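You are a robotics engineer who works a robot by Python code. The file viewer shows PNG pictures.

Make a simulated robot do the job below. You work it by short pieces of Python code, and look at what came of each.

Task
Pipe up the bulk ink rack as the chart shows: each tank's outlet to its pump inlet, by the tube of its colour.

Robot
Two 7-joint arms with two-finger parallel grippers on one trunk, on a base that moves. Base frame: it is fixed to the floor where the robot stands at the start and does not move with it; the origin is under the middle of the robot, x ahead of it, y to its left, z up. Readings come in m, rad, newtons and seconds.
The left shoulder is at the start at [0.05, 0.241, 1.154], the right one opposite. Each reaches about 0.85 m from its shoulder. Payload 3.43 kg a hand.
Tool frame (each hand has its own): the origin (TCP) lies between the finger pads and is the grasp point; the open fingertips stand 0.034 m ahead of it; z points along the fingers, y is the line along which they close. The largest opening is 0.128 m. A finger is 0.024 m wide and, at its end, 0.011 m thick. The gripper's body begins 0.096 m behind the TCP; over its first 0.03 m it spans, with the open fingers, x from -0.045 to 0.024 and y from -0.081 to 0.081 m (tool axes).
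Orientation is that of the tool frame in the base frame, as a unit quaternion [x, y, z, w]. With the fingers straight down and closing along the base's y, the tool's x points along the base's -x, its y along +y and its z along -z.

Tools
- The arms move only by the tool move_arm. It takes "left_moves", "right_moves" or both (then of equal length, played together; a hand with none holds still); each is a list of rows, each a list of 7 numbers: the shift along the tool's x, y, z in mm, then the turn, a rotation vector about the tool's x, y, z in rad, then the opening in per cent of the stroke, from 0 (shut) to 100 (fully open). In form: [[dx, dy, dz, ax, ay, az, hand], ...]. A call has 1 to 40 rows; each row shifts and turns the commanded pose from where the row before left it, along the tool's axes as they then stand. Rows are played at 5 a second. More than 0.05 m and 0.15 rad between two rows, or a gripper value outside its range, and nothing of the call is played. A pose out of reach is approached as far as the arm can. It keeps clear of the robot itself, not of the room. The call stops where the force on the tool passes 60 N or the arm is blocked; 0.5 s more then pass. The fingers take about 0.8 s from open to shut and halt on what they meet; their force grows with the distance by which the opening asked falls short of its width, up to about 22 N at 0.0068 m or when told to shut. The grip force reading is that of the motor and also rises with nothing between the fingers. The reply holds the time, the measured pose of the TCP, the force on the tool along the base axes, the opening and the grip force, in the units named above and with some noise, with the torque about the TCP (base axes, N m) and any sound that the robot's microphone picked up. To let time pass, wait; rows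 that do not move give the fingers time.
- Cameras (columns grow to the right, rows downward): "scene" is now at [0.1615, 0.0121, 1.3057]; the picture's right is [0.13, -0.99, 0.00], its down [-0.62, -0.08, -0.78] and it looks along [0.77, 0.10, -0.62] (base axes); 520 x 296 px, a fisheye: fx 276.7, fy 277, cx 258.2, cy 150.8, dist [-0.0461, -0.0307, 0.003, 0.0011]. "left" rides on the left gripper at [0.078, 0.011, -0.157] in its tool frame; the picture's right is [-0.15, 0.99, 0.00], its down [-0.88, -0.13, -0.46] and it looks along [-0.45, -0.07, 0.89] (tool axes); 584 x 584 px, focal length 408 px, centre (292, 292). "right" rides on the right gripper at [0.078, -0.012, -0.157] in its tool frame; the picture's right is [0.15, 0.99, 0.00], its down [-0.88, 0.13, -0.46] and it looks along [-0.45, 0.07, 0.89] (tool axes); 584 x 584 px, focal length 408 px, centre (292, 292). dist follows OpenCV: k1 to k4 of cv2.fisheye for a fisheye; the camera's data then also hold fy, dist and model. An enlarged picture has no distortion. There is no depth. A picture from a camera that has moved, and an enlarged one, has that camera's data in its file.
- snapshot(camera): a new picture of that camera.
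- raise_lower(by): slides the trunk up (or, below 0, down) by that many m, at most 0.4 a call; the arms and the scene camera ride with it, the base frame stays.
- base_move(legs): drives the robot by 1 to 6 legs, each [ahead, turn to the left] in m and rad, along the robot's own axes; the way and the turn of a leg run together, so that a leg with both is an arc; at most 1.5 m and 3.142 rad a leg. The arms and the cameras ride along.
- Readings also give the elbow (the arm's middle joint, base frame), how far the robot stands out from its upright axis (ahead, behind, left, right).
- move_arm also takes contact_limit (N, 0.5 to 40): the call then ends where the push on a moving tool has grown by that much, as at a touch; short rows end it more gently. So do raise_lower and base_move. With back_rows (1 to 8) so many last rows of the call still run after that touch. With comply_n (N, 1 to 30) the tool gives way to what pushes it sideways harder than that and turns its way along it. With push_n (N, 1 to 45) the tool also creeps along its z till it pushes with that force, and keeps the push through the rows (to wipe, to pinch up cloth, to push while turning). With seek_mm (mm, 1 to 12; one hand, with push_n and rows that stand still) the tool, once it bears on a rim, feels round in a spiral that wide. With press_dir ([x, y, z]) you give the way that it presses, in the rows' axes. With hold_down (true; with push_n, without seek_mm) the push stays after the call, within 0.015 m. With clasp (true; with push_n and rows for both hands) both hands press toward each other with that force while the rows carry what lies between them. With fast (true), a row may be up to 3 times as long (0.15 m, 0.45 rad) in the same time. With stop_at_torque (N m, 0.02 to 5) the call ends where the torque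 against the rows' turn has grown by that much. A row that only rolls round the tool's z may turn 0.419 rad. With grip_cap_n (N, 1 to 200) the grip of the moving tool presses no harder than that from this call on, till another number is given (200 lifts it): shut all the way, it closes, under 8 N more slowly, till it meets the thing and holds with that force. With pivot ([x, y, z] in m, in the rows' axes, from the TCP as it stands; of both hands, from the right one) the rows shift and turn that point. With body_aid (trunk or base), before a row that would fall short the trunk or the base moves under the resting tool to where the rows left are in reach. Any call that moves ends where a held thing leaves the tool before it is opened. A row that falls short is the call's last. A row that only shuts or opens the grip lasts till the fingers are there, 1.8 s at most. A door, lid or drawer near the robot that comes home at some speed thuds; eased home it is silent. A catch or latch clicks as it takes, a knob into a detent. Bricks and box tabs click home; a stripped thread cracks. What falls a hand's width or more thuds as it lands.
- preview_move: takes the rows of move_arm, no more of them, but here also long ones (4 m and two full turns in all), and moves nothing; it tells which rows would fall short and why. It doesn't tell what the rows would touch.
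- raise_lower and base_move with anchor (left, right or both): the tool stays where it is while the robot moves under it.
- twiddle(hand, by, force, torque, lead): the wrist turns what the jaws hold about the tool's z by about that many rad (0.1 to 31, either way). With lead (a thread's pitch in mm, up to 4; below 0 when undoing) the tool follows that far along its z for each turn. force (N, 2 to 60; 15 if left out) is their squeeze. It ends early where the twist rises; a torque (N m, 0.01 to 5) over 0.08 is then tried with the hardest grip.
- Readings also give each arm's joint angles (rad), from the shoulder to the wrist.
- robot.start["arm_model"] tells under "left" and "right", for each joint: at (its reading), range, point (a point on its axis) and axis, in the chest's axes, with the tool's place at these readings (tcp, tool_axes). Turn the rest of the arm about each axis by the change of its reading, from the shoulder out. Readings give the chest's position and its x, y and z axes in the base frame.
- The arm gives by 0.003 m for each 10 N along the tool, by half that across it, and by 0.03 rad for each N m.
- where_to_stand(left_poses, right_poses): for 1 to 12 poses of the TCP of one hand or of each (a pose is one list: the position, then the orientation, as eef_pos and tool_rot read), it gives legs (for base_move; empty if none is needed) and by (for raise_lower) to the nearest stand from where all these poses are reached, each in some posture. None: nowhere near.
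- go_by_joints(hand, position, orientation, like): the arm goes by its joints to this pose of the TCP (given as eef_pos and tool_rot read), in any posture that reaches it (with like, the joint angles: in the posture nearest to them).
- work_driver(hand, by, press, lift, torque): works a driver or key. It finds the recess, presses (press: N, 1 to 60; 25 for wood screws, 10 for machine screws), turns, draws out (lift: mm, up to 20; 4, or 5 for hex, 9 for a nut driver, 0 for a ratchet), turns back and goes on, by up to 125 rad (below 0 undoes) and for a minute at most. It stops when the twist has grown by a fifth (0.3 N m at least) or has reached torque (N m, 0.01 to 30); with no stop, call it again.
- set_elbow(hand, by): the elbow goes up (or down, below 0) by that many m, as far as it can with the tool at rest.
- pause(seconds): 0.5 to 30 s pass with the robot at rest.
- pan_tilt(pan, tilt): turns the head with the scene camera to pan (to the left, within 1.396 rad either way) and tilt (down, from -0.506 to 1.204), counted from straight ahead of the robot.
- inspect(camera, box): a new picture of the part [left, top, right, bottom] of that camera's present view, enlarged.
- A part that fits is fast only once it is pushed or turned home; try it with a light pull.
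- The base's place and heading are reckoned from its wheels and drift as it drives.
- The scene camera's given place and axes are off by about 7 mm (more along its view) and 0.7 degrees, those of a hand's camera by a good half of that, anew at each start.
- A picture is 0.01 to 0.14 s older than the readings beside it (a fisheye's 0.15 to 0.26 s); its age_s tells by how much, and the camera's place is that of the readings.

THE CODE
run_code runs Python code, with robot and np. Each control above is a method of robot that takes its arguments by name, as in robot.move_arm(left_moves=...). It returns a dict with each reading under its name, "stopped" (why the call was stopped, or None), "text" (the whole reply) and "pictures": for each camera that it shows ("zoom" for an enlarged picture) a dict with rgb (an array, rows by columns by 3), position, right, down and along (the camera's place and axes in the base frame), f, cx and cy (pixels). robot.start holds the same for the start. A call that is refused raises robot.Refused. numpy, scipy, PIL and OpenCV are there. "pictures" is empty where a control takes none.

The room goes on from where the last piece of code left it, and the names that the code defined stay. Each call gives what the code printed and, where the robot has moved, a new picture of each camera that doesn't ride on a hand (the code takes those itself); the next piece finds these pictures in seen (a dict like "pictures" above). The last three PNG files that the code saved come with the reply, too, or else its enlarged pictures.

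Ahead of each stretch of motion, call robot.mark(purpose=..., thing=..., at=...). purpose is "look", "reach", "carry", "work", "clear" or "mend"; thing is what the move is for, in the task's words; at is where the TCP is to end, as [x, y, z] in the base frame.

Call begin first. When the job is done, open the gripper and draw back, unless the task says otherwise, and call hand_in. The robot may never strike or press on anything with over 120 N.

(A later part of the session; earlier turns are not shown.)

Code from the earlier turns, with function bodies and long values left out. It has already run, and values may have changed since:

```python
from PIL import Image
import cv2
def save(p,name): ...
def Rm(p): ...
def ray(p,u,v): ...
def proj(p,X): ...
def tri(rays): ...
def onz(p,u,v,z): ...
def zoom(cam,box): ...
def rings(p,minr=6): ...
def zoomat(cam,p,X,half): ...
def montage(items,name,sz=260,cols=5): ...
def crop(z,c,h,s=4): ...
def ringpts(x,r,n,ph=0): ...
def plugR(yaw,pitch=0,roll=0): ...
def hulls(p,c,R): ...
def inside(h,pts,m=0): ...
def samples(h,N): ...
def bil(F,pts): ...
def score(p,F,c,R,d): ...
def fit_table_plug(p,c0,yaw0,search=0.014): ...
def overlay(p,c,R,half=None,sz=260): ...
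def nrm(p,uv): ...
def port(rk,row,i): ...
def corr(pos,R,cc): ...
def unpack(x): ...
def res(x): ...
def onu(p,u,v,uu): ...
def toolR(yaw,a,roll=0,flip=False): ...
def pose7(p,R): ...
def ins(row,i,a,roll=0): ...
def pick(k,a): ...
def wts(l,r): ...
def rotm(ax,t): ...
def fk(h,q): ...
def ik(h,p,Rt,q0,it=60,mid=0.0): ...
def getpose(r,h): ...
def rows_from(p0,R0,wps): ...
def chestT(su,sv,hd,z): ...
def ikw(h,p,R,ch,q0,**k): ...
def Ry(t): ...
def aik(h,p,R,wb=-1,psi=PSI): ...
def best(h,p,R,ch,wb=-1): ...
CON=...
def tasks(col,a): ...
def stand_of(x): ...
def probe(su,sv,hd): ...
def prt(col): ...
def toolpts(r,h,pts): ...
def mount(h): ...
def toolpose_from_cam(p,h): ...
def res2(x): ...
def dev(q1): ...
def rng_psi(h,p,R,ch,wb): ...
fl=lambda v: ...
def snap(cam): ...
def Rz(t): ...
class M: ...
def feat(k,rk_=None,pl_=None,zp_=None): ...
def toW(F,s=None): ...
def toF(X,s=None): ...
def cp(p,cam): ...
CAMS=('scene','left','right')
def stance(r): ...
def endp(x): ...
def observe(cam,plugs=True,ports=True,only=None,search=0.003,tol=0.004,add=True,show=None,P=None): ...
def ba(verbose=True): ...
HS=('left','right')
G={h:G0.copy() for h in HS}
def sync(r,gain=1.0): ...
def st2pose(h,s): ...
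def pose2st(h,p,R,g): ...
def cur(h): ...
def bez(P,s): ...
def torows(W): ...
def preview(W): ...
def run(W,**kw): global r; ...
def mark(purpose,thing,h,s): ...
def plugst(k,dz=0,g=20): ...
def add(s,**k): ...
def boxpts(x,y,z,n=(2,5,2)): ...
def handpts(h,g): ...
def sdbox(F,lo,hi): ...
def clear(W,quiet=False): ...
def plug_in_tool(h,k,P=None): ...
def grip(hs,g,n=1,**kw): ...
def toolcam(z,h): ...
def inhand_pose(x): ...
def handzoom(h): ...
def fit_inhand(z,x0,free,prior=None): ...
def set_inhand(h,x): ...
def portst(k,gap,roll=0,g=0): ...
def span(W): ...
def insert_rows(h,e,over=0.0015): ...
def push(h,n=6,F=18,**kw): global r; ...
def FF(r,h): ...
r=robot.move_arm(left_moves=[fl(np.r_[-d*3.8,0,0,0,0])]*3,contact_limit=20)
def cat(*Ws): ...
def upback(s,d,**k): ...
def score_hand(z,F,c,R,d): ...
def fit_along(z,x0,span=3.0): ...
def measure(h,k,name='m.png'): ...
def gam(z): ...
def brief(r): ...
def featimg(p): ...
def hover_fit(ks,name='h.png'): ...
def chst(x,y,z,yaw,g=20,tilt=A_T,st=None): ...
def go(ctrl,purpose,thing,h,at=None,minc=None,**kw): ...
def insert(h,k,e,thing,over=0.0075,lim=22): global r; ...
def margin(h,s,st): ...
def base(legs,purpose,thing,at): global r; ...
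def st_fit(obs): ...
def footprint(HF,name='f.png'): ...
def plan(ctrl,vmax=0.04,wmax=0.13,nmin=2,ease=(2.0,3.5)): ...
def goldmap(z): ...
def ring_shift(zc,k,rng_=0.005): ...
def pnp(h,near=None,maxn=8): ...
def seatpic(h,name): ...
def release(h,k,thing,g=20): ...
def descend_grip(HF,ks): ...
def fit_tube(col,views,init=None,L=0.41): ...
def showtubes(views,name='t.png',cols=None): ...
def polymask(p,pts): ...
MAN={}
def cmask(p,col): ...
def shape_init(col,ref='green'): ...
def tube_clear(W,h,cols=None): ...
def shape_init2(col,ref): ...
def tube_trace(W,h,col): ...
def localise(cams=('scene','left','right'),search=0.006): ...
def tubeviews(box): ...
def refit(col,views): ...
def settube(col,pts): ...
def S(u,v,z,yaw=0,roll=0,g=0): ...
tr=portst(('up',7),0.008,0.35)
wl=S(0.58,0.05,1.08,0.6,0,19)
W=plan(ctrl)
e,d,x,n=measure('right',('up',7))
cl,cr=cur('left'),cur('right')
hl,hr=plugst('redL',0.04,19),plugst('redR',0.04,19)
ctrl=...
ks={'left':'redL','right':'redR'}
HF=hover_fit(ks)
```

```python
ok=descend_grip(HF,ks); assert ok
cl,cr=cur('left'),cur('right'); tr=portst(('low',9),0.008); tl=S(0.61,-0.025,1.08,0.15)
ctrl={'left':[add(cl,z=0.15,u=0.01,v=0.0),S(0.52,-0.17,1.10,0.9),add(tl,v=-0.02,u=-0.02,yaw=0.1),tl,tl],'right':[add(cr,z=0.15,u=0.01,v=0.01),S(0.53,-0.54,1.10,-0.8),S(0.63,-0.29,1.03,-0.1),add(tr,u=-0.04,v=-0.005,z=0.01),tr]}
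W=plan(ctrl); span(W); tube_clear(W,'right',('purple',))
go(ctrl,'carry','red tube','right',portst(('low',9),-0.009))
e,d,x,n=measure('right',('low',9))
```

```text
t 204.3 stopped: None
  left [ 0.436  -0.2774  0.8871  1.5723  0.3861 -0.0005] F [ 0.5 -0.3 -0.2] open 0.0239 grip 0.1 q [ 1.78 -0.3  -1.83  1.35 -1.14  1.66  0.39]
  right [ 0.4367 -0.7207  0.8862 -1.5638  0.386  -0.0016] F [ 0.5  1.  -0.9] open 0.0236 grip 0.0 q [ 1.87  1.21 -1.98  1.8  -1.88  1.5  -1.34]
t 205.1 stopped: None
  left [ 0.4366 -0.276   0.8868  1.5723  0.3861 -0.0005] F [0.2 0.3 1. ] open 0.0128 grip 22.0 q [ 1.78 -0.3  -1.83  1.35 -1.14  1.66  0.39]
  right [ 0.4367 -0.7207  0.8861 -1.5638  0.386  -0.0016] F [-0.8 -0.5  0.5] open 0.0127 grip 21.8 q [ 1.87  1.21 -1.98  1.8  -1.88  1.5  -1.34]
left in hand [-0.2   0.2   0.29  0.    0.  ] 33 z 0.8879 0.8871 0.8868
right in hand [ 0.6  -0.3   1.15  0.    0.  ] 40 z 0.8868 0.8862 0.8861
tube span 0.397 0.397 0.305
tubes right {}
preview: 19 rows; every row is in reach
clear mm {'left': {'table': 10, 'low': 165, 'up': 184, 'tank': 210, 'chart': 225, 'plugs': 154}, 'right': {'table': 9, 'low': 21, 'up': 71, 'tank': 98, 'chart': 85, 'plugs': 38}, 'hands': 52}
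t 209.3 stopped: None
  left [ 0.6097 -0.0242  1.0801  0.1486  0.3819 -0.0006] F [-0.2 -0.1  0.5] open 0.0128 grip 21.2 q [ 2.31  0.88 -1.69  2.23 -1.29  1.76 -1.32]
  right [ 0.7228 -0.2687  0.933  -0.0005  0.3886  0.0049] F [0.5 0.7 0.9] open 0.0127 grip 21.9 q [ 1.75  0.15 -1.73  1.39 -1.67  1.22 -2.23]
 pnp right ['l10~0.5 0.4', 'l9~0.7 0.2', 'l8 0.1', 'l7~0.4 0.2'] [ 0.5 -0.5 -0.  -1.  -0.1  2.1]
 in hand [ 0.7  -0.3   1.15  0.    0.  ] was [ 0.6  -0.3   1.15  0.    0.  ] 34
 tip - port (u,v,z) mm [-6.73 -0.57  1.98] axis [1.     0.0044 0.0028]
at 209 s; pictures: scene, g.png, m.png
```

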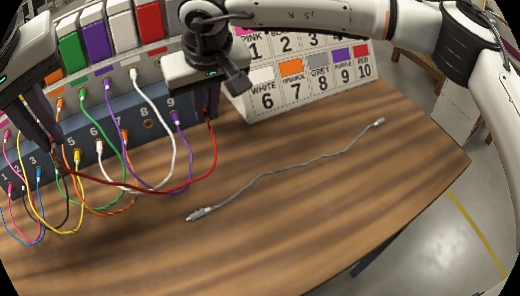

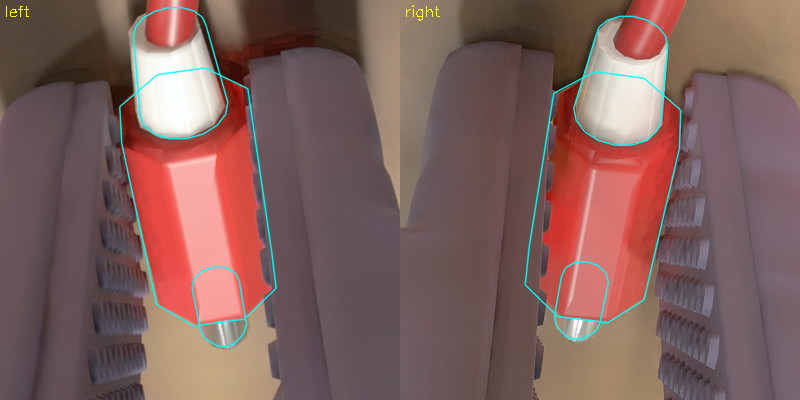

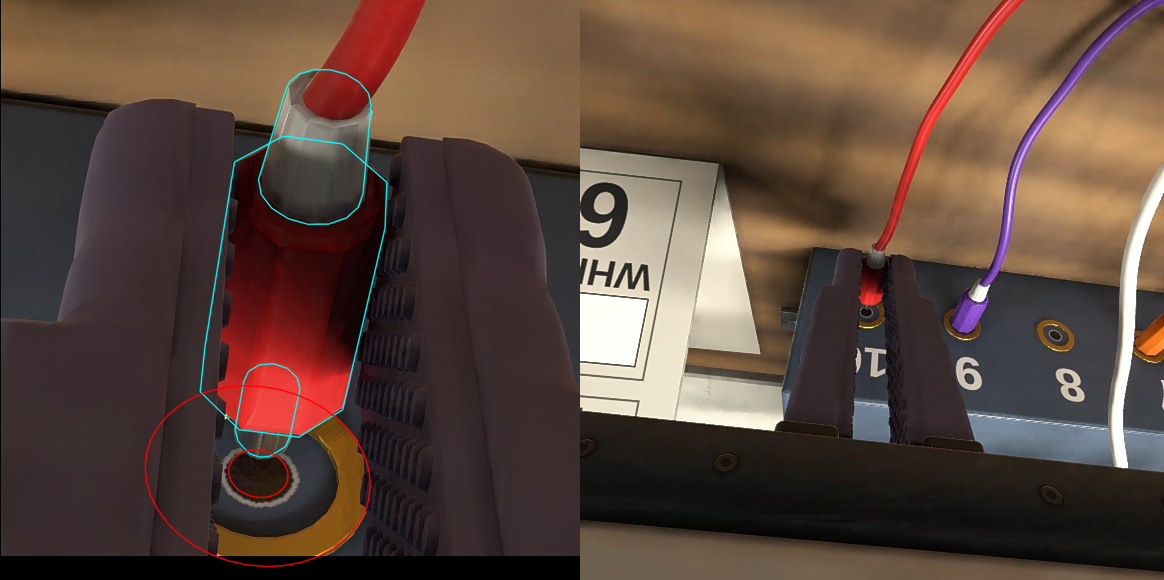

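```python
ok=insert('right',('low',9),e,'red tube into pump inlet 10',over=0.008); seatpic('right','s.png')
```

```text
t 210.8 stopped: None
  left [ 0.6077 -0.0246  1.0809  0.1485  0.3839 -0.0009] F [-0.1 -0.1 -0.4] open 0.0128 grip 21.9 q [ 2.31  0.88 -1.69  2.23 -1.29  1.76 -1.32]
  right [ 0.7404 -0.2681  0.9303 -0.0012  0.3702  0.0028] F [-15.   -0.9   2.8] open 0.0127 grip 22.0 q [ 1.73  0.09 -1.72  1.25 -1.64  1.24 -2.31]
  >> heard: snap
 lag mm [ 6.2  0.  -1.4] snap
at 211 s; pictures: scene, s.png
```

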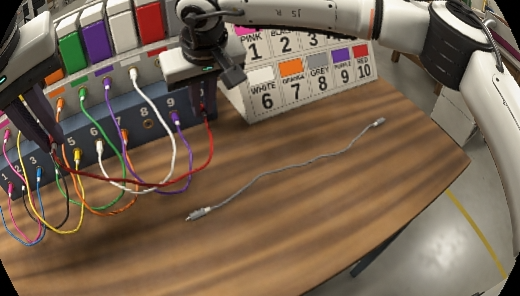

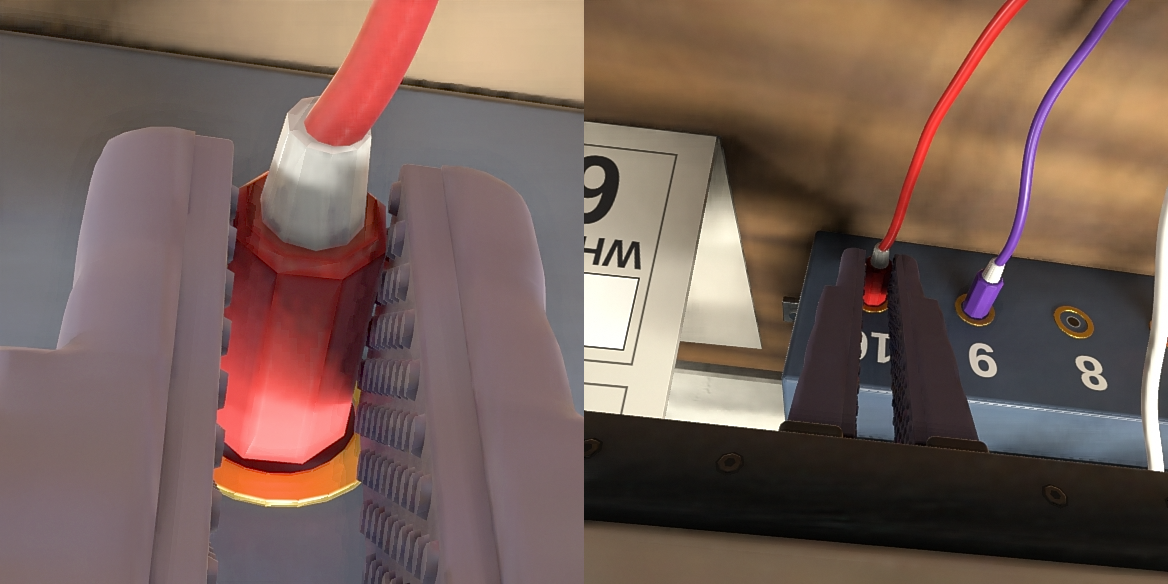

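```python
release('right',('low',9),'red tube')
cl,cr=cur('left'),cur('right'); tl=portst(('up',8),0.008); hr=plugst('greyR',0.04,19)
ctrl={'right':[upback(cr,0.13),S(0.60,-0.42,1.06,-0.5,0,20),add(hr,z=0.10,v=0.03,u=-0.0,yaw=0.3),add(hr,z=0.05),hr],'left':[cl,add(cl,u=0.02,v=-0.12,z=0.01,yaw=-0.1),add(tl,u=-0.10,v=-0.04,z=0.04),add(tl,u=-0.04,v=-0.005,z=0.005),tl]}
go(ctrl,'carry','red tube','left',portst(('up',8),-0.009))
e,d,x,n=measure('left',('up',8))
```

```text
t 211.9 stopped: None
  left [ 0.6098 -0.0232  1.0795  0.1463  0.3816 -0.0001] F [-0.4 -0.4 -0.9] open 0.0128 grip 21.9 q [ 2.31  0.88 -1.69  2.23 -1.29  1.76 -1.32]
  right [ 0.7393 -0.2672  0.9298 -0.0029  0.3884  0.0034] F [ 0.3 -0.7  1. ] open 0.0259 grip 0.0 q [ 1.74  0.11 -1.72  1.3  -1.67  1.22 -2.28]
preview: 17 rows; every row is in reach
clear mm {'left': {'table': 143, 'low': 39, 'up': 21, 'tank': 48, 'chart': 1000, 'plugs': 38}, 'right': {'table': 41, 'low': 9, 'up': 59, 'tank': 86, 'chart': 79, 'plugs': 5}, 'hands': 73}
t 215.9 stopped: None
  left [ 0.774  -0.211   1.0288 -0.0012  0.3843  0.0014] F [ 0.3 -0.3 -0.4] open 0.0128 grip 22.3 q [ 1.98  0.33 -1.78  1.38 -1.56  1.51 -1.75]
  right [ 0.5774 -0.6301  0.928  -1.504   0.3861 -0.0003] F [-0.4  0.1 -0.1] open 0.0239 grip 0.0 q [ 1.84  0.72 -1.91  1.48 -1.73  1.55 -1.26]
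 pnp left ['u9~0.6 0.3', 'u8~0.8 0.3', 'u10 0.2', 'l9~0.6 1.2', 'u7~0.8 0.3', 'l8~0.7 1.4', 'l10~0.7 0.9', 'l7~0.7 1.4'] [-0.8 -0.6 -0.2  0.4  0.3 -0.8]
 in hand [-0.4   0.2   0.29  0.    0.  ] was [-0.2   0.2   0.29  0.    0.  ] 30
 tip - port (u,v,z) mm [-8.15  0.19 -0.58] axis [ 1.     -0.0028 -0.0008]
at 216 s; pictures: scene, m.png
```

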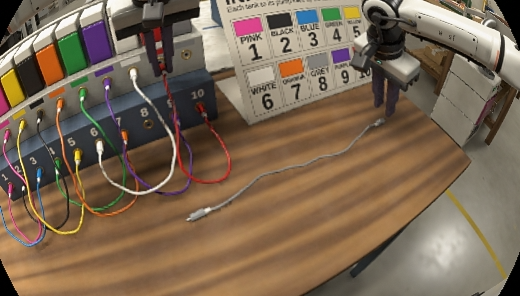

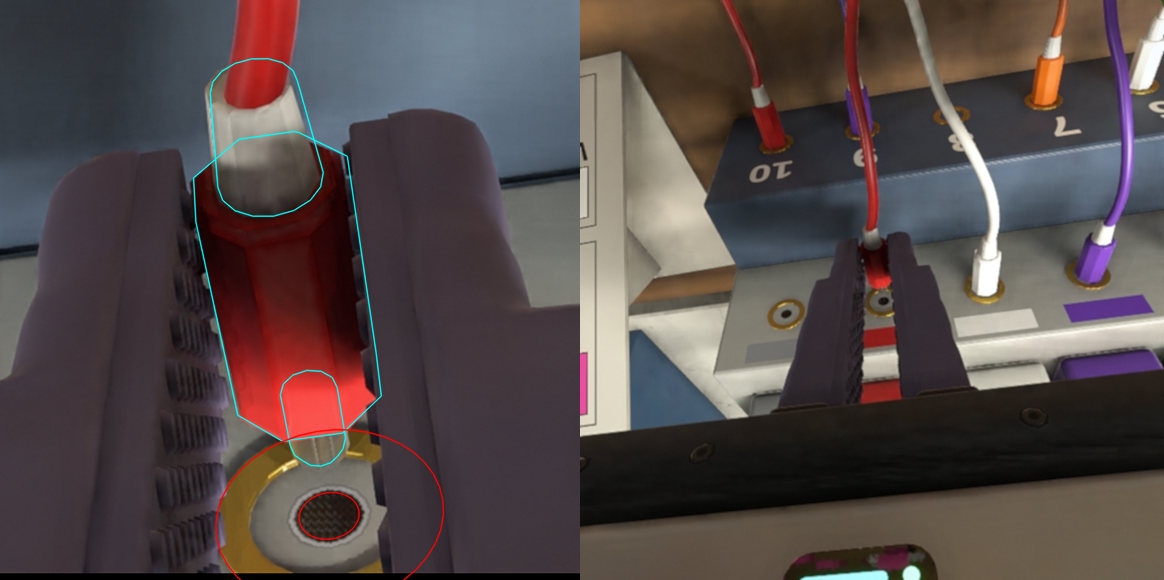

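```python
ok=insert('left',('up',8),e,'red tube into the red tank outlet',over=0.008); seatpic('left','s.png')
views=tubeviews([85,60,245,220])[:2]
print(fit_tube('white',views,shape_init2('white','green')).round(3)); print(refit('purple',views).round(3)); print(fit_tube('red',views,shape_init2('red','purple')).round(3)); showtubes(views,cols=('white','purple','red'))
```

```text
t 217.5 stopped: None
  left [ 0.7919 -0.2116  1.0306 -0.0006  0.3663  0.0071] F [-13.6   3.7  -0.1] open 0.0127 grip 22.1 q [ 1.96  0.3  -1.78  1.26 -1.54  1.51 -1.84]
  right [ 0.5758 -0.6291  0.9296 -1.5043  0.3873 -0.0018] F [0.8 0.9 0.3] open 0.0239 grip 0.0 q [ 1.84  0.72 -1.91  1.48 -1.73  1.55 -1.26]
  >> heard: snap
 lag mm [ 6.4 -0.6 -0.4] snap
[[ 0.768 -0.157  1.03 ]
 [ 0.734 -0.159  1.015]
 [ 0.732 -0.16   0.976]
 [ 0.709 -0.185  0.953]
 [ 0.675 -0.188  0.93 ]
 [ 0.641 -0.174  0.909]
 [ 0.621 -0.141  0.897]
 [ 0.623 -0.099  0.899]
 [ 0.644 -0.066  0.912]
 [ 0.676 -0.044  0.926]
 [ 0.718 -0.045  0.93 ]]
[[ 0.768 -0.101  1.03 ]
 [ 0.729 -0.096  1.016]
 [ 0.695 -0.104  0.991]
 [ 0.658 -0.102  0.97 ]
 [ 0.62  -0.107  0.952]
 [ 0.589 -0.13   0.935]
 [ 0.579 -0.164  0.916]
 [ 0.604 -0.192  0.906]
 [ 0.637 -0.21   0.924]
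 [ 0.678 -0.21   0.923]
 [ 0.718 -0.213  0.93 ]]
[[ 0.768 -0.213  1.03 ]
 [ 0.73  -0.208  1.011]
 [ 0.701 -0.208  0.98 ]
 [ 0.67  -0.194  0.955]
 [ 0.631 -0.188  0.943]
 [ 0.594 -0.2    0.934]
 [ 0.578 -0.233  0.919]
 [ 0.602 -0.264  0.914]
 [ 0.638 -0.27   0.932]
 [ 0.677 -0.263  0.935]
 [ 0.718 -0.269  0.93 ]]
at 218 s; pictures: scene, s.png, t.png
```

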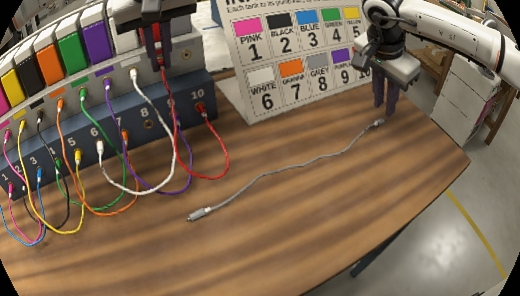

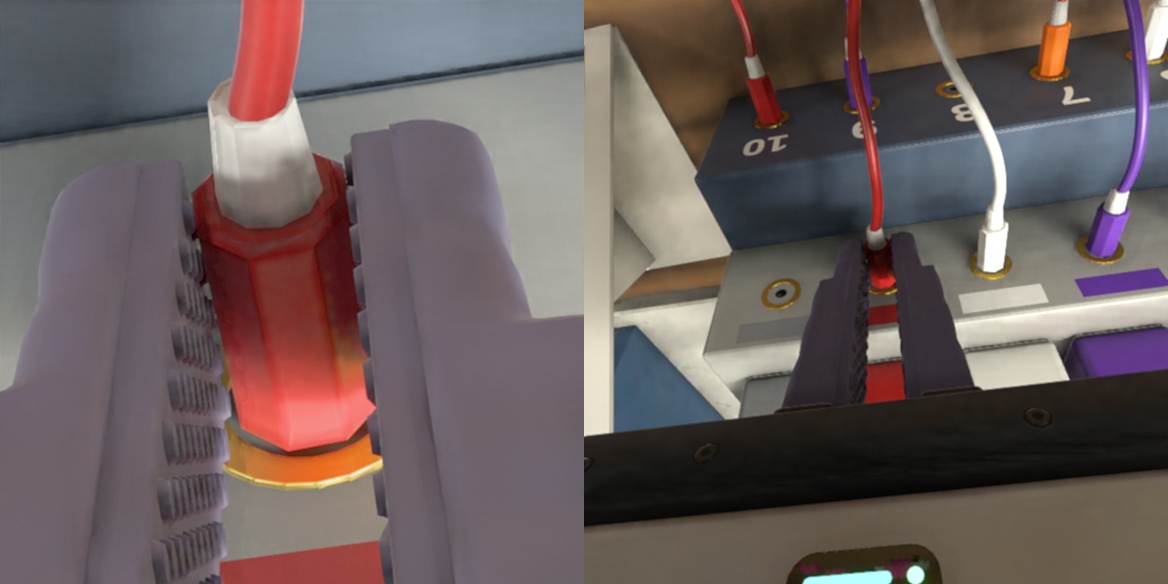

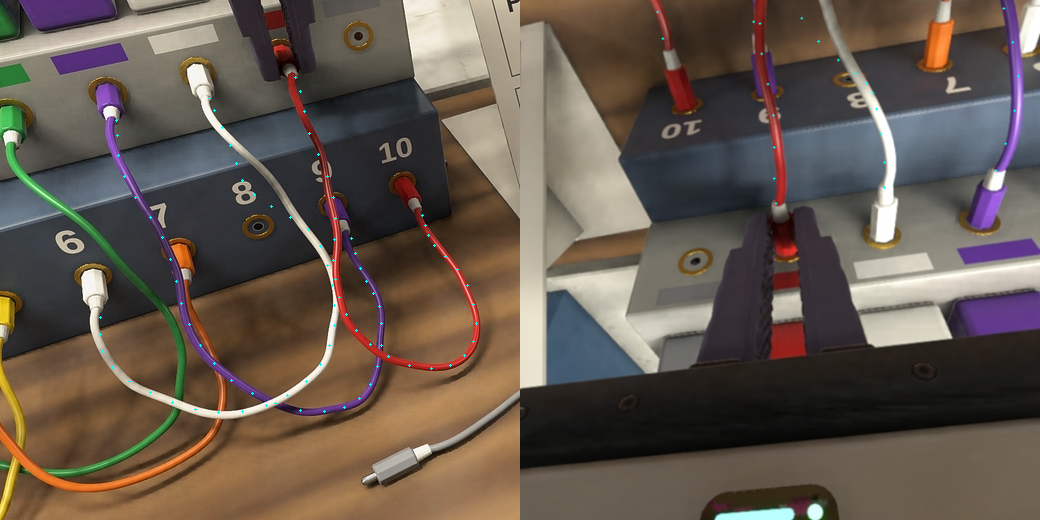

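```python
MAN[(id(views[0]),'white')]=[(207,100),(213,122),(245,155),(285,197),(318,250),(335,300),(328,350),(300,388),(265,408),(220,414),(170,400),(125,372),(100,340),(95,312)]
MAN[(id(views[1]),'white')]=[(411,210),(416,180),(408,140),(385,95),(360,50),(345,0)]
print(fit_tube('white',views,shape_init2('white','green')).round(3)); showtubes(views,cols=('white',))
release('left',('up',8),'red tube')
cl=cur('left'); hl=plugst('greyL',0.04,19)
ctrl={'left':[upback(cl,0.08),S(0.62,-0.19,1.11,0.8,0,20),add(hl,z=0.13,u=-0.01,yaw=-0.1),add(hl,z=0.04,u=-0.008),hl]}
W=plan(ctrl); tube_clear(W,'left',('purple','red','white'))
go(ctrl,'reach','grey tube','left',plugst('greyL'))
ks={'left':'greyL','right':'greyR'}; HF=hover_fit(ks); footprint(HF)
```

```text
[[ 0.768 -0.157  1.03 ]
 [ 0.732 -0.158  1.022]
 [ 0.703 -0.176  0.999]
 [ 0.665 -0.183  0.987]
 [ 0.634 -0.186  0.96 ]
 [ 0.609 -0.168  0.933]
 [ 0.601 -0.132  0.917]
 [ 0.614 -0.093  0.916]
 [ 0.642 -0.065  0.925]
 [ 0.677 -0.046  0.935]
 [ 0.718 -0.045  0.93 ]]
t 218.5 stopped: None
  left [ 0.793  -0.2117  1.0307 -0.      0.3839 -0.0029] F [ 0.6 -0.3 -0.6] open 0.0258 grip 0.0 q [ 1.98  0.31 -1.81  1.29 -1.54  1.48 -1.82]
  right [ 0.5778 -0.6302  0.9275 -1.5046  0.3857 -0.003 ] F [ 0.  -0.8 -0.4] open 0.0239 grip 0.1 q [ 1.84  0.72 -1.91  1.48 -1.72  1.55 -1.27]
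tubes left {'purple': '19 mm (row 17/17 at [ 0.579 -0.162  0.918])', 'white': '30 mm (row 1/17 at [ 0.768 -0.157  1.03 ])', 'red': '5 mm (row 1/17 at [ 0.768 -0.213  1.03 ])'}
preview: 17 rows; every row is in reach
clear mm {'left': {'table': 41, 'low': 48, 'up': 6, 'tank': 33, 'chart': 204, 'plugs': 5}, 'hands': 88}
t 222.4 stopped: None
  left [ 0.5436 -0.1864  0.9294  1.6434  0.3847  0.0002] F [-0.  -0.1 -0.3] open 0.0239 grip 0.1 q [ 2.03  0.03 -2.04  1.55 -0.99  1.56  0.18]
  right [ 0.5778 -0.6301  0.9272 -1.5046  0.3857 -0.003 ] F [ 0.   0.  -0.3] open 0.0239 grip 0.1 q [ 1.86  0.71 -1.93  1.48 -1.71  1.54 -1.26]
left greyL plug-model mm [0.4 1.1 0. ] -0.001 score 40 cam-cmd [-0.3 -0.7  1.7 -1.  -0.7 -0. ]
right greyR plug-model mm [ 0.1 -0.2  0. ] 0.007 score 39 cam-cmd [-0.3 -1.4  1.5  0.5  2.2 -0.3]
at 222 s; pictures: scene, t.png, h.png, f.png
```

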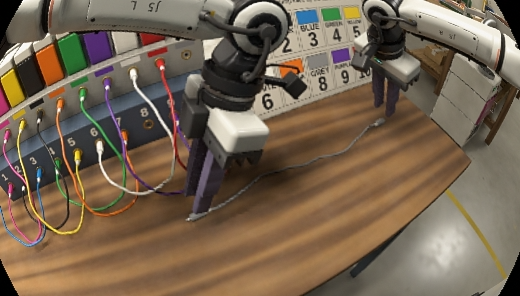

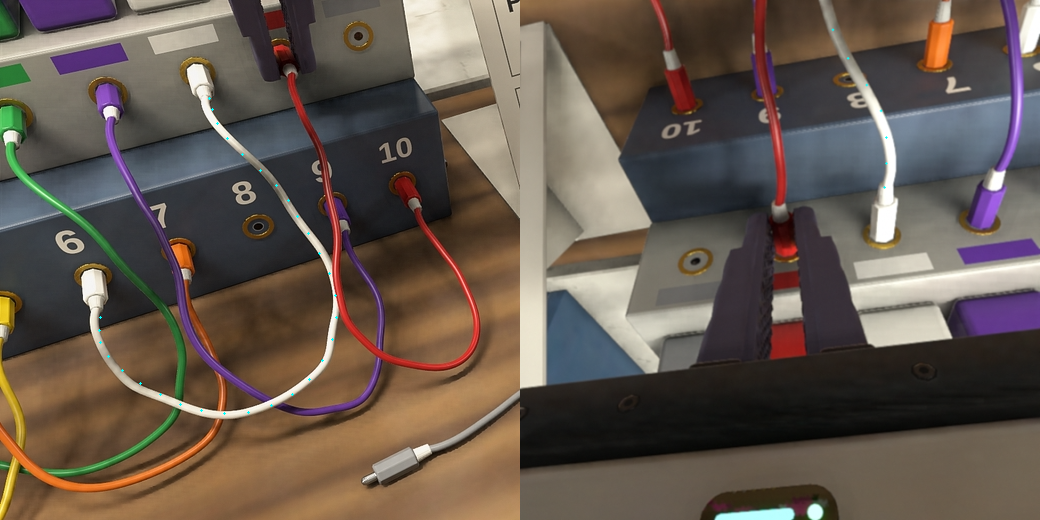

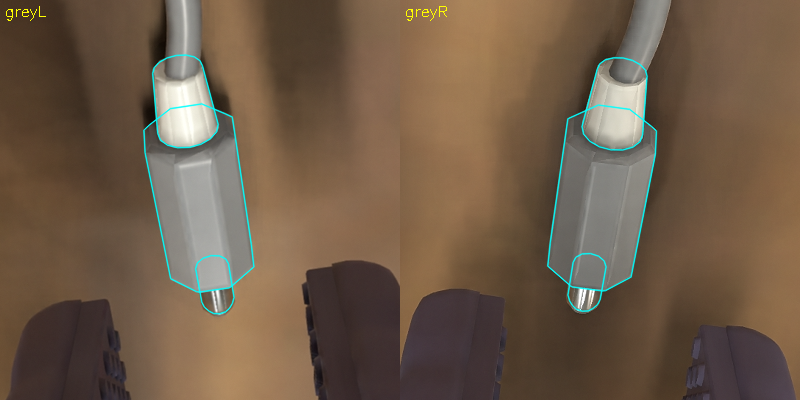

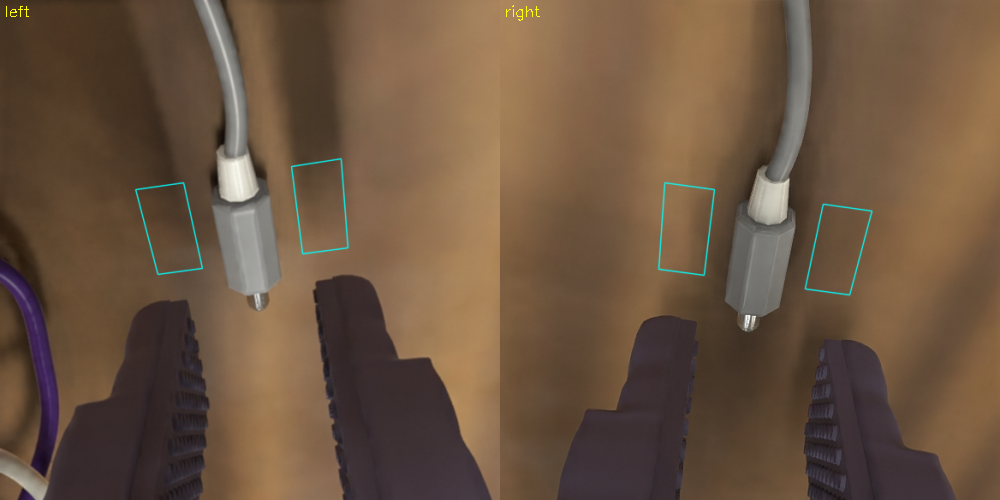

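```python
ok=descend_grip(HF,ks); assert ok
cl,cr=cur('left'),cur('right'); tl=portst(('low',7),0.008); tr=S(0.60,-0.40,1.08,-0.15)
ctrl={'left':[add(cl,z=0.18,u=-0.03,v=-0.005),S(0.56,-0.17,1.14,0.8),S(0.64,-0.13,1.14,0.05),S(0.70,-0.128,1.10),S(0.715,-0.13,1.0),add(tl,u=-0.005,v=0.028,z=0.008),tl],
      'right':[add(cr,z=0.18,u=-0.03,v=0.005),S(0.56,-0.54,1.11,-0.9),S(0.58,-0.43,1.10,-0.3),add(tr,v=-0.005),tr,tr,tr]}
W=plan(ctrl,vmax=0.035,ease=(2.0,5.0)); span(W); preview(W); clear(W)
for c_ in('white','purple','red'): tube_trace(W,'left',c_)
```

```text
t 223.6 stopped: None
  left [ 0.5453 -0.1838  0.887   1.6434  0.3847  0.0002] F [-0.5  0.3  0.1] open 0.0239 grip 0.0 q [ 1.96  0.01 -2.08  1.56 -1.05  1.48  0.2 ]
  right [ 0.5771 -0.6293  0.8869 -1.4954  0.3819  0.0001] F [0.3 0.5 0.3] open 0.0239 grip 0.0 q [ 1.78  0.72 -1.95  1.5  -1.76  1.47 -1.23]
t 224.3 stopped: None
  left [ 0.5454 -0.1839  0.887   1.6434  0.3847  0.0002] F [-0.1 -0.7  0.1] open 0.0127 grip 21.8 q [ 1.96  0.01 -2.08  1.56 -1.05  1.48  0.2 ]
  right [ 0.5771 -0.6293  0.8868 -1.4953  0.3792  0.0004] F [-0.1 -0.4 -0.6] open 0.0124 grip 22.0 q [ 1.78  0.72 -1.95  1.5  -1.76  1.47 -1.23]
left in hand [-0.4   0.2   0.94  0.    0.  ] 24 z 0.8864 0.887 0.887
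right in hand [-0.5  -0.3   0.34  0.    0.  ] 20 z 0.8883 0.8869 0.8868
tube span 0.399 0.399 0.308
preview: 22 rows; every row is in reach
clear mm {'left': {'table': 9, 'low': 20, 'up': 70, 'tank': 97, 'chart': 189, 'plugs': 26}, 'right': {'table': 8, 'low': 193, 'up': 211, 'tank': 228, 'chart': 108, 'plugs': 214}, 'hands': 60}
   white row 18 plug at [ 0.714 -0.135  0.977] gap 8 tube in tool mm [-17. -31.   3.]
   white row 19 plug at [ 0.719 -0.14   0.954] gap 5 tube in tool mm [-16. -30. -18.]
   white row 20 plug at [ 0.721 -0.146  0.938] gap 1 tube in tool mm [-13. -27. -31.]
   white row 21 plug at [ 0.723 -0.154  0.932] gap -4 tube in tool mm [ -8. -22. -38.]
   white row 22 plug at [ 0.724 -0.157  0.93 ] gap -4 tube in tool mm [ -8. -19. -39.]
   purple row 18 plug at [ 0.714 -0.135  0.977] gap 11 tube in tool mm [-2. 34.  9.]
   purple row 19 plug at [ 0.719 -0.14   0.954] gap 10 tube in tool mm [ 14.  35. -10.]
   red row 1 plug at [ 0.544 -0.184  0.896] gap 10 tube in tool mm [ 20. -34.  -8.]
at 224 s; pictures: scene, g.png
```

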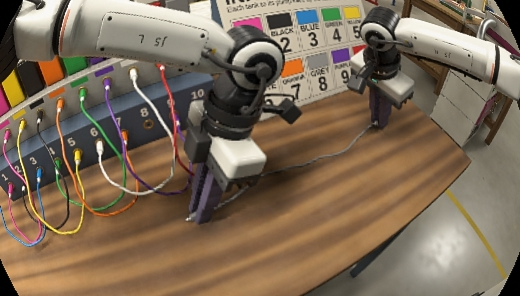

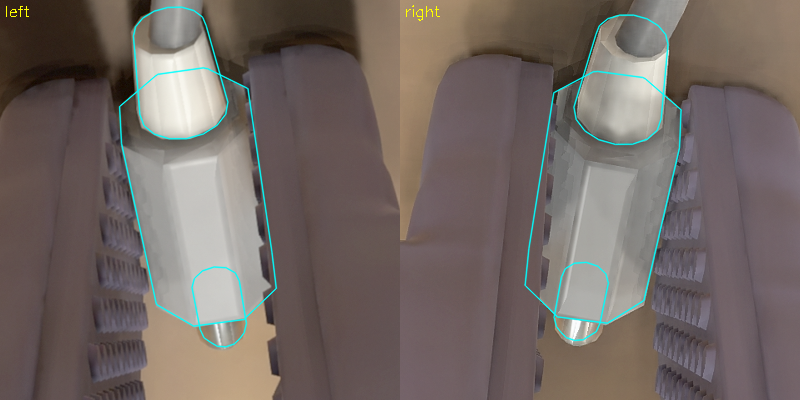

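```python
go(ctrl,'carry','grey tube','left',portst(('low',7),-0.009),vmax=0.035,ease=(2.0,5.0))
e,d,x,n=measure('left',('low',7))
```

```text
preview: 22 rows; every row is in reach
clear mm {'left': {'table': 9, 'low': 20, 'up': 70, 'tank': 97, 'chart': 189, 'plugs': 26}, 'right': {'table': 8, 'low': 193, 'up': 211, 'tank': 228, 'chart': 108, 'plugs': 214}, 'hands': 60}
t 229.3 stopped: None
  left [ 0.7241 -0.1559  0.9291  0.0023  0.384  -0.0013] F [0.7 0.9 0.1] open 0.0127 grip 21.9 q [ 1.92  0.52 -1.92  1.81 -1.7   1.36 -1.47]
  right [ 0.5993 -0.3993  1.0796 -0.1502  0.3866  0.0017] F [ 0.  -0.4  0.2] open 0.0124 grip 21.7 q [ 2.05  0.64 -1.6   1.81 -1.45  1.51 -2.19]
 pnp left ['l8 0.8', 'l9~0.6 0.9', 'l7~0.8 1.2', 'l6~0.6 0.2', 'l10~0.7 1.1'] [-0.2 -0.3  0.3  0.4 -0.3 -0.1]
 in hand [-0.4   0.2   0.94  0.    0.  ] was [-0.4   0.2   0.94  0.    0.  ] 16
 tip - port (u,v,z) mm [-8.03 -1.24 -0.89] axis [ 1.     -0.0006 -0.0018]
at 229 s; pictures: scene, m.png
```

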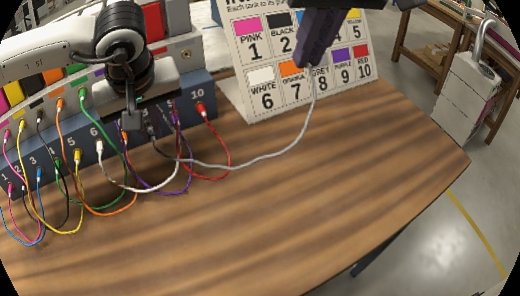

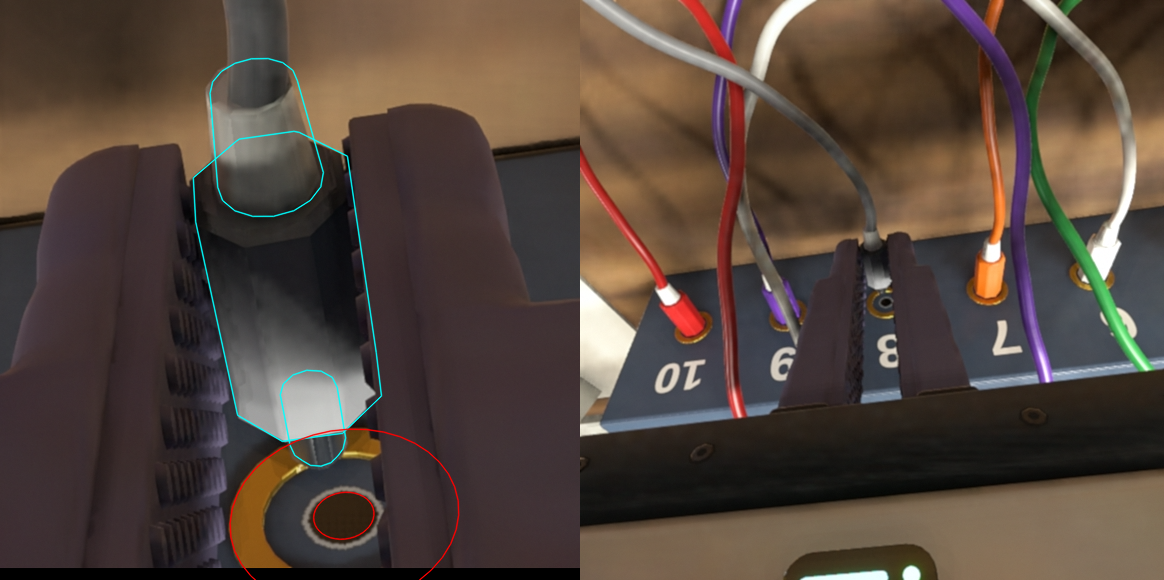

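```python
ok=insert('left',('low',7),e,'grey tube into pump inlet 8',over=0.008); seatpic('left','s.png')
st=stance(r); print([ (ro,margin('right',portst(('up',9),-0.017,ro),st)) for ro in(0,0.15,0.25)])
```

```text
t 230.8 stopped: None
  left [ 0.7404 -0.1554  0.9315 -0.0016  0.3638  0.0014] F [-12.2   1.    0. ] open 0.0127 grip 22.5 q [ 1.91  0.52 -1.92  1.73 -1.68  1.35 -1.56]
  right [ 0.5982 -0.3985  1.0793 -0.1502  0.3866  0.0017] F [-0.4  0.5  0.2] open 0.0124 grip 22.0 q [ 2.05  0.64 -1.6   1.81 -1.45  1.51 -2.19]
  >> heard: snap
 lag mm [ 7.8  0.2 -0.9] snap
[(0, 'D 0.585 m 0.26 psi 1.7'), (0.15, 'D 0.580 m 0.35 psi 1.7'), (0.25, 'D 0.578 m 0.35 psi 1.4')]
at 231 s; pictures: scene, s.png
```

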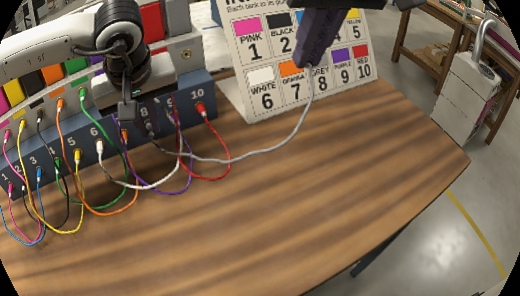

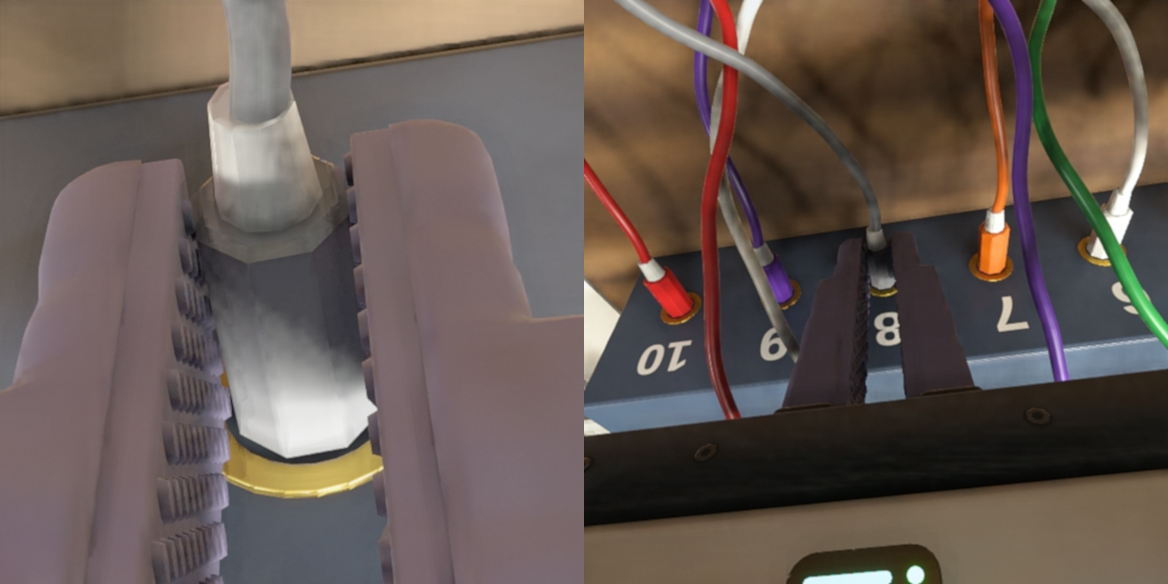

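```python
release('left',('low',7),'grey tube',g=17)
cl,cr=cur('left'),cur('right'); tr=portst(('up',9),0.008,0.1); wl=S(0.62,0.04,1.12,0.0,0,100)
ctrl={'left':[upback(cl,0.07,v=0.012),upback(cl,0.15,v=0.018),upback(cl,0.20,v=0.02),upback(cl,0.21,v=0.06),wl,wl],'right':[cr,cr,add(cr,u=0.04,v=0.06,yaw=0.1,roll=0.05),add(tr,u=-0.08,z=0.02),add(tr,u=-0.03,z=0.005),tr]}
W=plan(ctrl); tube_clear(W,'left',('purple','white','green')); tube_clear(W,'right',('red',)); print([(round(toF(p+R@G['left'])[2],3),round(g)) for p,R,g in W['left']])
go(ctrl,'carry','grey tube','right',portst(('up',9),-0.009,0.1))
e,d,x,n=measure('right',('up',9))
```

```text
t 231.6 stopped: None
  left [ 0.7418 -0.1548  0.9294  0.0038  0.3857 -0.0038] F [-1.  -0.2 -0.3] open 0.0218 grip 0.0 q [ 1.91  0.53 -1.92  1.76 -1.7   1.35 -1.52]
  right [ 0.5999 -0.3995  1.0805 -0.1502  0.3866  0.0017] F [-0.4  0.5  0.7] open 0.0124 grip 22.3 q [ 2.05  0.64 -1.6   1.81 -1.45  1.51 -2.19]
tubes left {'purple': '16 mm (row 2/12 at [ 0.699 -0.103  0.994])', 'white': '-10 mm (row 2/12 at [ 0.712 -0.17   1.005])'}
tubes right {}
[(np.float64(0.938), 17), (np.float64(0.965), 17), (np.float64(1.0), 17), (np.float64(1.036), 18), (np.float64(1.069), 20), (np.float64(1.095), 27), (np.float64(1.11), 40), (np.float64(1.117), 57), (np.float64(1.12), 76), (np.float64(1.12), 91), (np.float64(1.12), 99), (np.float64(1.12), 100)]
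preview: 12 rows; every row is in reach
clear mm {'left': {'table': 52, 'low': 6, 'up': 56, 'tank': 83, 'chart': 1000, 'plugs': 1}, 'right': {'table': 142, 'low': 38, 'up': 20, 'tank': 47, 'chart': 87, 'plugs': 38}, 'hands': 69}
  resync right [-3.2 -0.6 -2.4] [ 0.007 -0.006  0.   ]
t 234.4 stopped: None
  left [0.6196 0.0418 1.1199 0.0011 0.3844 0.003 ] F [-0.1  0.2 -0.4] open 0.1269 grip 0.0 q [ 2.4   1.14 -1.62  2.22 -1.25  1.87 -1.69]
  right [ 0.7704 -0.2689  1.028  -0.0031  0.3895  0.0936] F [ 0.2 -0.  -0.2] open 0.0124 grip 21.5 q [ 1.84  0.04 -1.61  1.02 -1.48  1.32 -2.5 ]
 pnp right ['u10~0.6 0.2', 'u9~0.7 0.4', 'l10~0.6 0.6', 'u8~0.8 0.5', 'l9~0.8 0.3', 'l8~0.5 1.4', 'u7~0.8 0.3', 'l7~0.7 1.6'] [ 0.6 -0.5 -0.1  0.6  0.7 -1.2]
 in hand [ 0.2  -0.3   0.34  0.    0.  ] was [-0.5  -0.3   0.34  0.    0.  ] 19
 tip - port (u,v,z) mm [-9.71 -1.28 -1.23] axis [ 1.     -0.0025  0.0045]
at 234 s; pictures: scene, m.png
```

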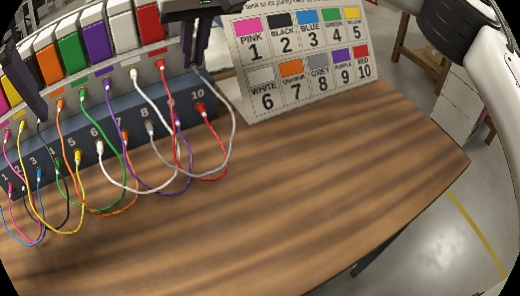

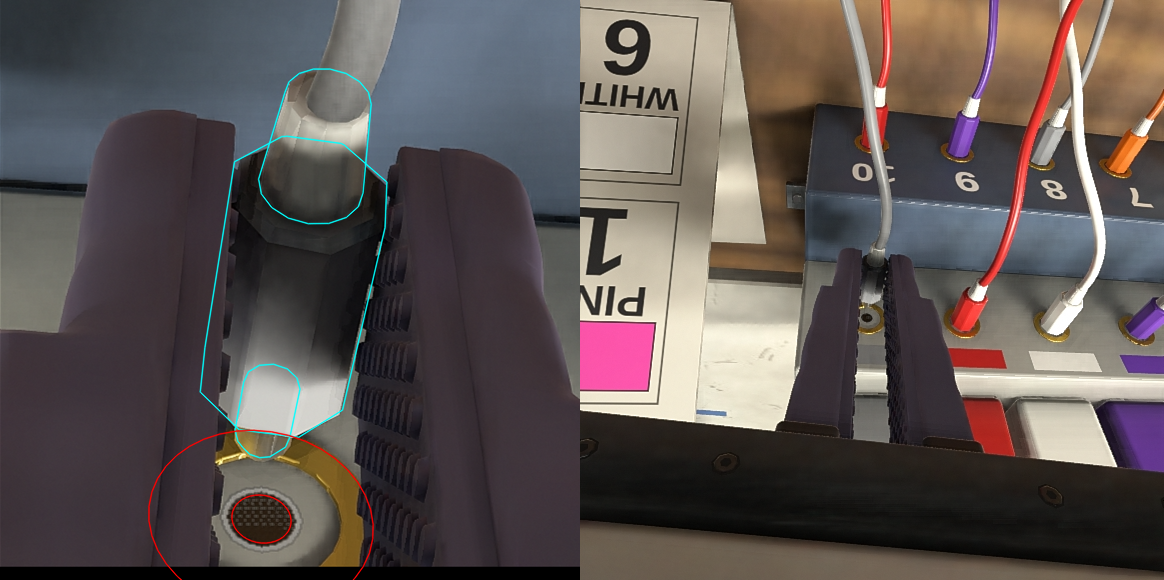

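```python
e2,d,x,n=measure('right',('up',9))
assert np.linalg.norm(e2-e)<0.0006
ok=insert('right',('up',9),e2+[-0.0003,0,0.0003],'grey tube into the grey tank outlet',over=0.008); seatpic('right','s.png')
```

```text
pnp right ['u10~0.6 0.2', 'u9~0.6 0.4', 'l10~0.6 0.6', 'u8~0.8 0.5', 'l9~0.8 0.3', 'l8~0.5 1.3', 'u7~0.8 0.2', 'l7~0.7 1.6'] [ 0.6 -0.5 -0.1  0.7  0.7 -1.1]
 in hand [ 0.2  -0.3   0.34  0.    0.  ] was [-0.5  -0.3   0.34  0.    0.  ] 19
 tip - port (u,v,z) mm [-9.69 -1.27 -1.24] axis [ 1.     -0.0024  0.0044]
t 236.2 stopped: None
  left [0.6183 0.0402 1.122  0.0015 0.3866 0.0047] F [-0.3  0.9 -0.3] open 0.1269 grip 0.0 q [ 2.4   1.13 -1.62  2.22 -1.25  1.87 -1.69]
  right [ 0.7903 -0.2681  1.0314 -0.0014  0.3606  0.0916] F [-18.4  -2.7  -0.1] open 0.0124 grip 21.8 q [ 1.83 -0.09 -1.6   0.76 -1.45  1.37 -2.64]
  >> heard: snap
 lag mm [ 6.3  0.5 -2.9] snap
at 236 s; pictures: scene, m.png, s.png
```

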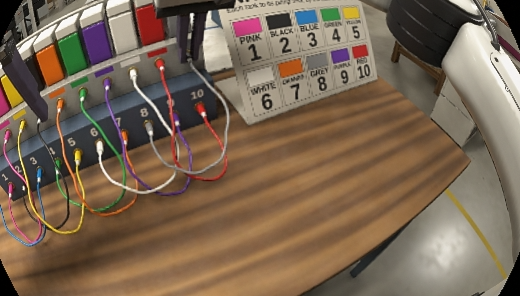

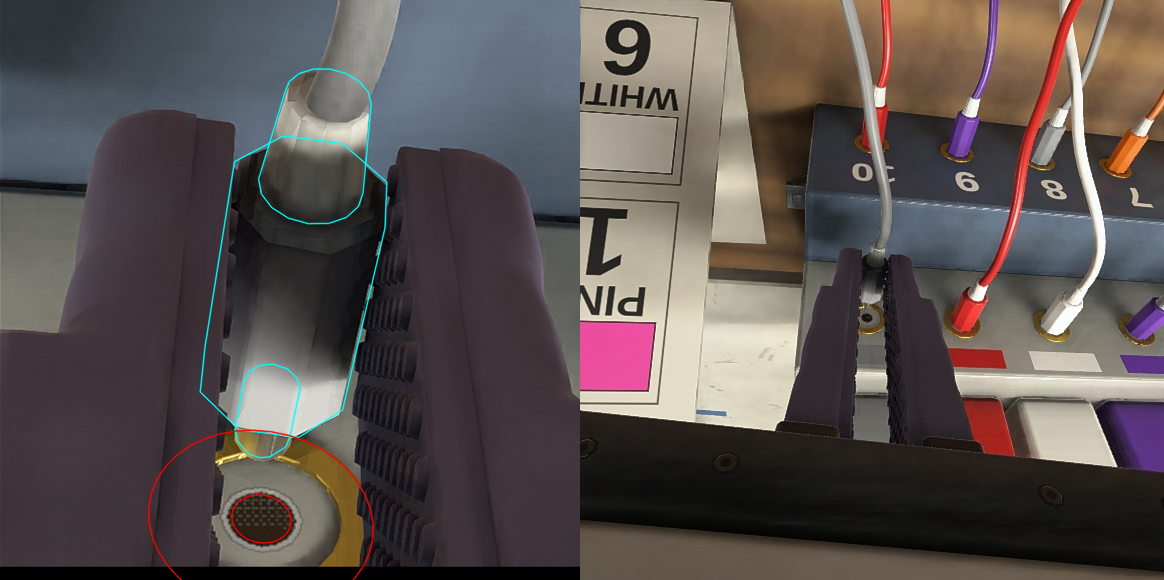

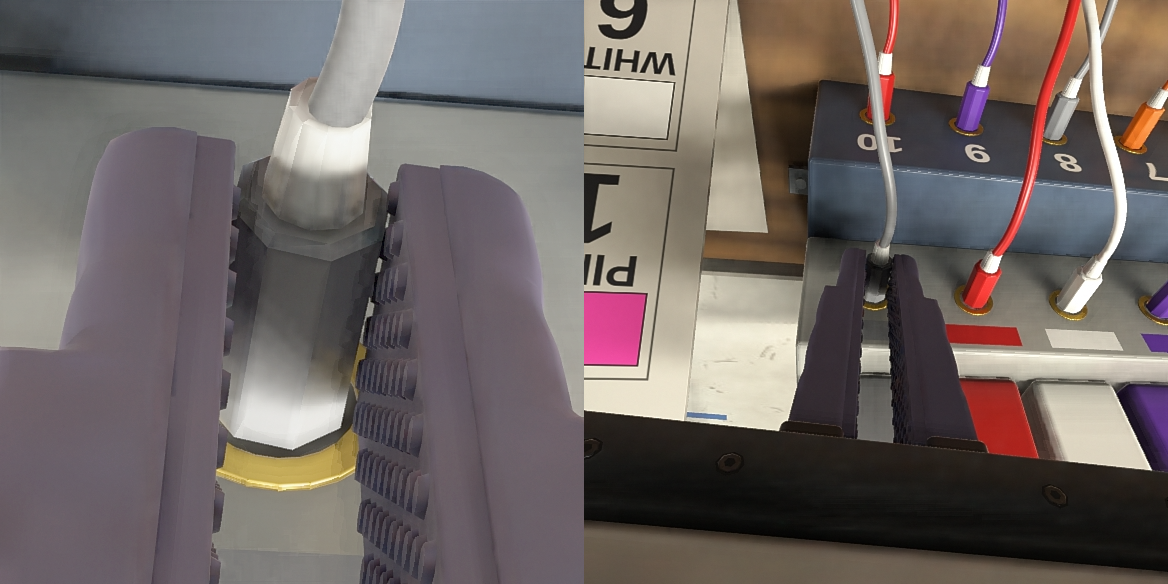

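```python
release('right',('up',9),'grey tube')
cr=cur('right'); wr=S(0.61,-0.27,1.12,0.0,0,100)
ctrl={'right':[upback(cr,0.06),upback(cr,0.10),wr]}
go(ctrl,'clear','grey tube','right')
ims=[]; rep=[]
PP={c:snap(c) for c in CAMS}
for row in('up','low'):
    for i in range(10):
        col=[c for c,v in CON.items() if v[0 if row=='up' else 1]==i][0]; k=(row,i); X=toW(feat(k)-[0.013,0,0]); cand=[]
        for cam in CAMS:
            Pc=cp(PP[cam],cam); u,v=proj(Pc,X); H_,W_=PP[cam]['rgb'].shape[:2]
            if not(10<u<W_-10 and 10<v<(400 if cam!='scene' else H_)): continue
            z=zoomat(cam,Pc,X,48 if cam!='scene' else 24); zc=cp(z,cam); uv,fr=ring_shift(zc,k,0.004)
            zc['cx']+=(uv-proj(zc,toW(feat(k))))[0]*(fr>0.25); zc['cy']+=(uv-proj(dict(zc,cx=z['cx']),toW(feat(k))))[1]*(fr>0.25)
            F=cv2.GaussianBlur(featimg(zc).astype(np.float32),(0,0),1.2); mmpx=zc['f']/((X-zc['position'])@zc['along'])/1000; Rp=Rz(M.st[M.s][2])
            ds=np.arange(-8,3.1,0.25); sc=[score_hand(zc,F,toW(feat(k)-[0.013-t/1000,0,0]),Rp,max(1,0.35*mmpx))/mmpx for t in ds]
            cand.append((max(sc)*(fr>0.25)*(1 if cam!='scene' else 0.7),cam,ds[int(np.argmax(sc))],overlay(gam(zc),X,Rp,sz=240)))
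        b=max(cand,key=lambda c:c[0]); ims.append(('%s%d %s'%(row,i+1,col),b[3])); rep.append((row,i+1,col,b[1],float(b[2])))
montage(ims,'a.png',240,5); print(rep)
save(zoom('scene',[0,40,260,260]),'b.png')
Image.fromarray(np.hstack([np.asarray(PP[h]['rgb']).astype(np.uint8)[::-1,::-1] for h in HS])).save('c.png')
```

```text
resync right [1.9 0.2 4.2] [-0.006  0.004 -0.   ]
t 237.2 stopped: None
  left [0.6201 0.0402 1.1204 0.0031 0.3844 0.0026] F [-0.2 -0.1  0.3] open 0.1269 grip 0.1 q [ 2.4   1.13 -1.62  2.22 -1.25  1.87 -1.69]
  right [ 0.7906 -0.2675  1.0331 -0.0003  0.3859  0.0994] F [ 0.1 -0.1  0. ] open 0.0256 grip 0.1 q [ 1.83 -0.04 -1.6   0.85 -1.46  1.33 -2.59]
preview: 9 rows; every row is in reach
clear mm {'right': {'table': 152, 'low': 48, 'up': 7, 'tank': 34, 'chart': 81, 'plugs': 5}, 'hands': 142}
t 239.2 stopped: None
  left [0.62   0.0402 1.1205 0.0031 0.3844 0.0026] F [-0.1  0.4  0.8] open 0.1269 grip 0.0 q [ 2.43  1.13 -1.66  2.22 -1.24  1.86 -1.7 ]
  right [ 0.6101 -0.2703  1.1183 -0.0013  0.3901  0.0008] F [-0.3 -0.4  0.5] open 0.1278 grip 0.0 q [ 2.12  0.33 -1.52  1.68 -1.36  1.53 -2.13]
[('up', 1, 'blue', 'left', -2.5), ('up', 2, 'pink', 'left', 1.75), ('up', 3, 'yellow', 'left', 0.0), ('up', 4, 'black', 'left', 2.5), ('up', 5, 'orange', 'left', -0.5), ('up', 6, 'green', 'left', -0.25), ('up', 7, 'purple', 'left', 1.0), ('up', 8, 'white', 'right', 2.25), ('up', 9, 'red', 'right', 0.75), ('up', 10, 'grey', 'right', 2.5), ('low', 1, 'pink', 'left', -0.25), ('low', 2, 'black', 'left', 0.0), ('low', 3, 'blue', 'left', 1.0), ('low', 4, 'green', 'left', -0.25), ('low', 5, 'yellow', 'left', 0.25), ('low', 6, 'white', 'left', 0.75), ('low', 7, 'orange', 'left', 0.25), ('low', 8, 'grey', 'left', 0.75), ('low', 9, 'purple', 'left', 0.75), ('low', 10, 'red',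 'left', 0.5)]
at 239 s; pictures: scene, a.png, b.png, c.png
```

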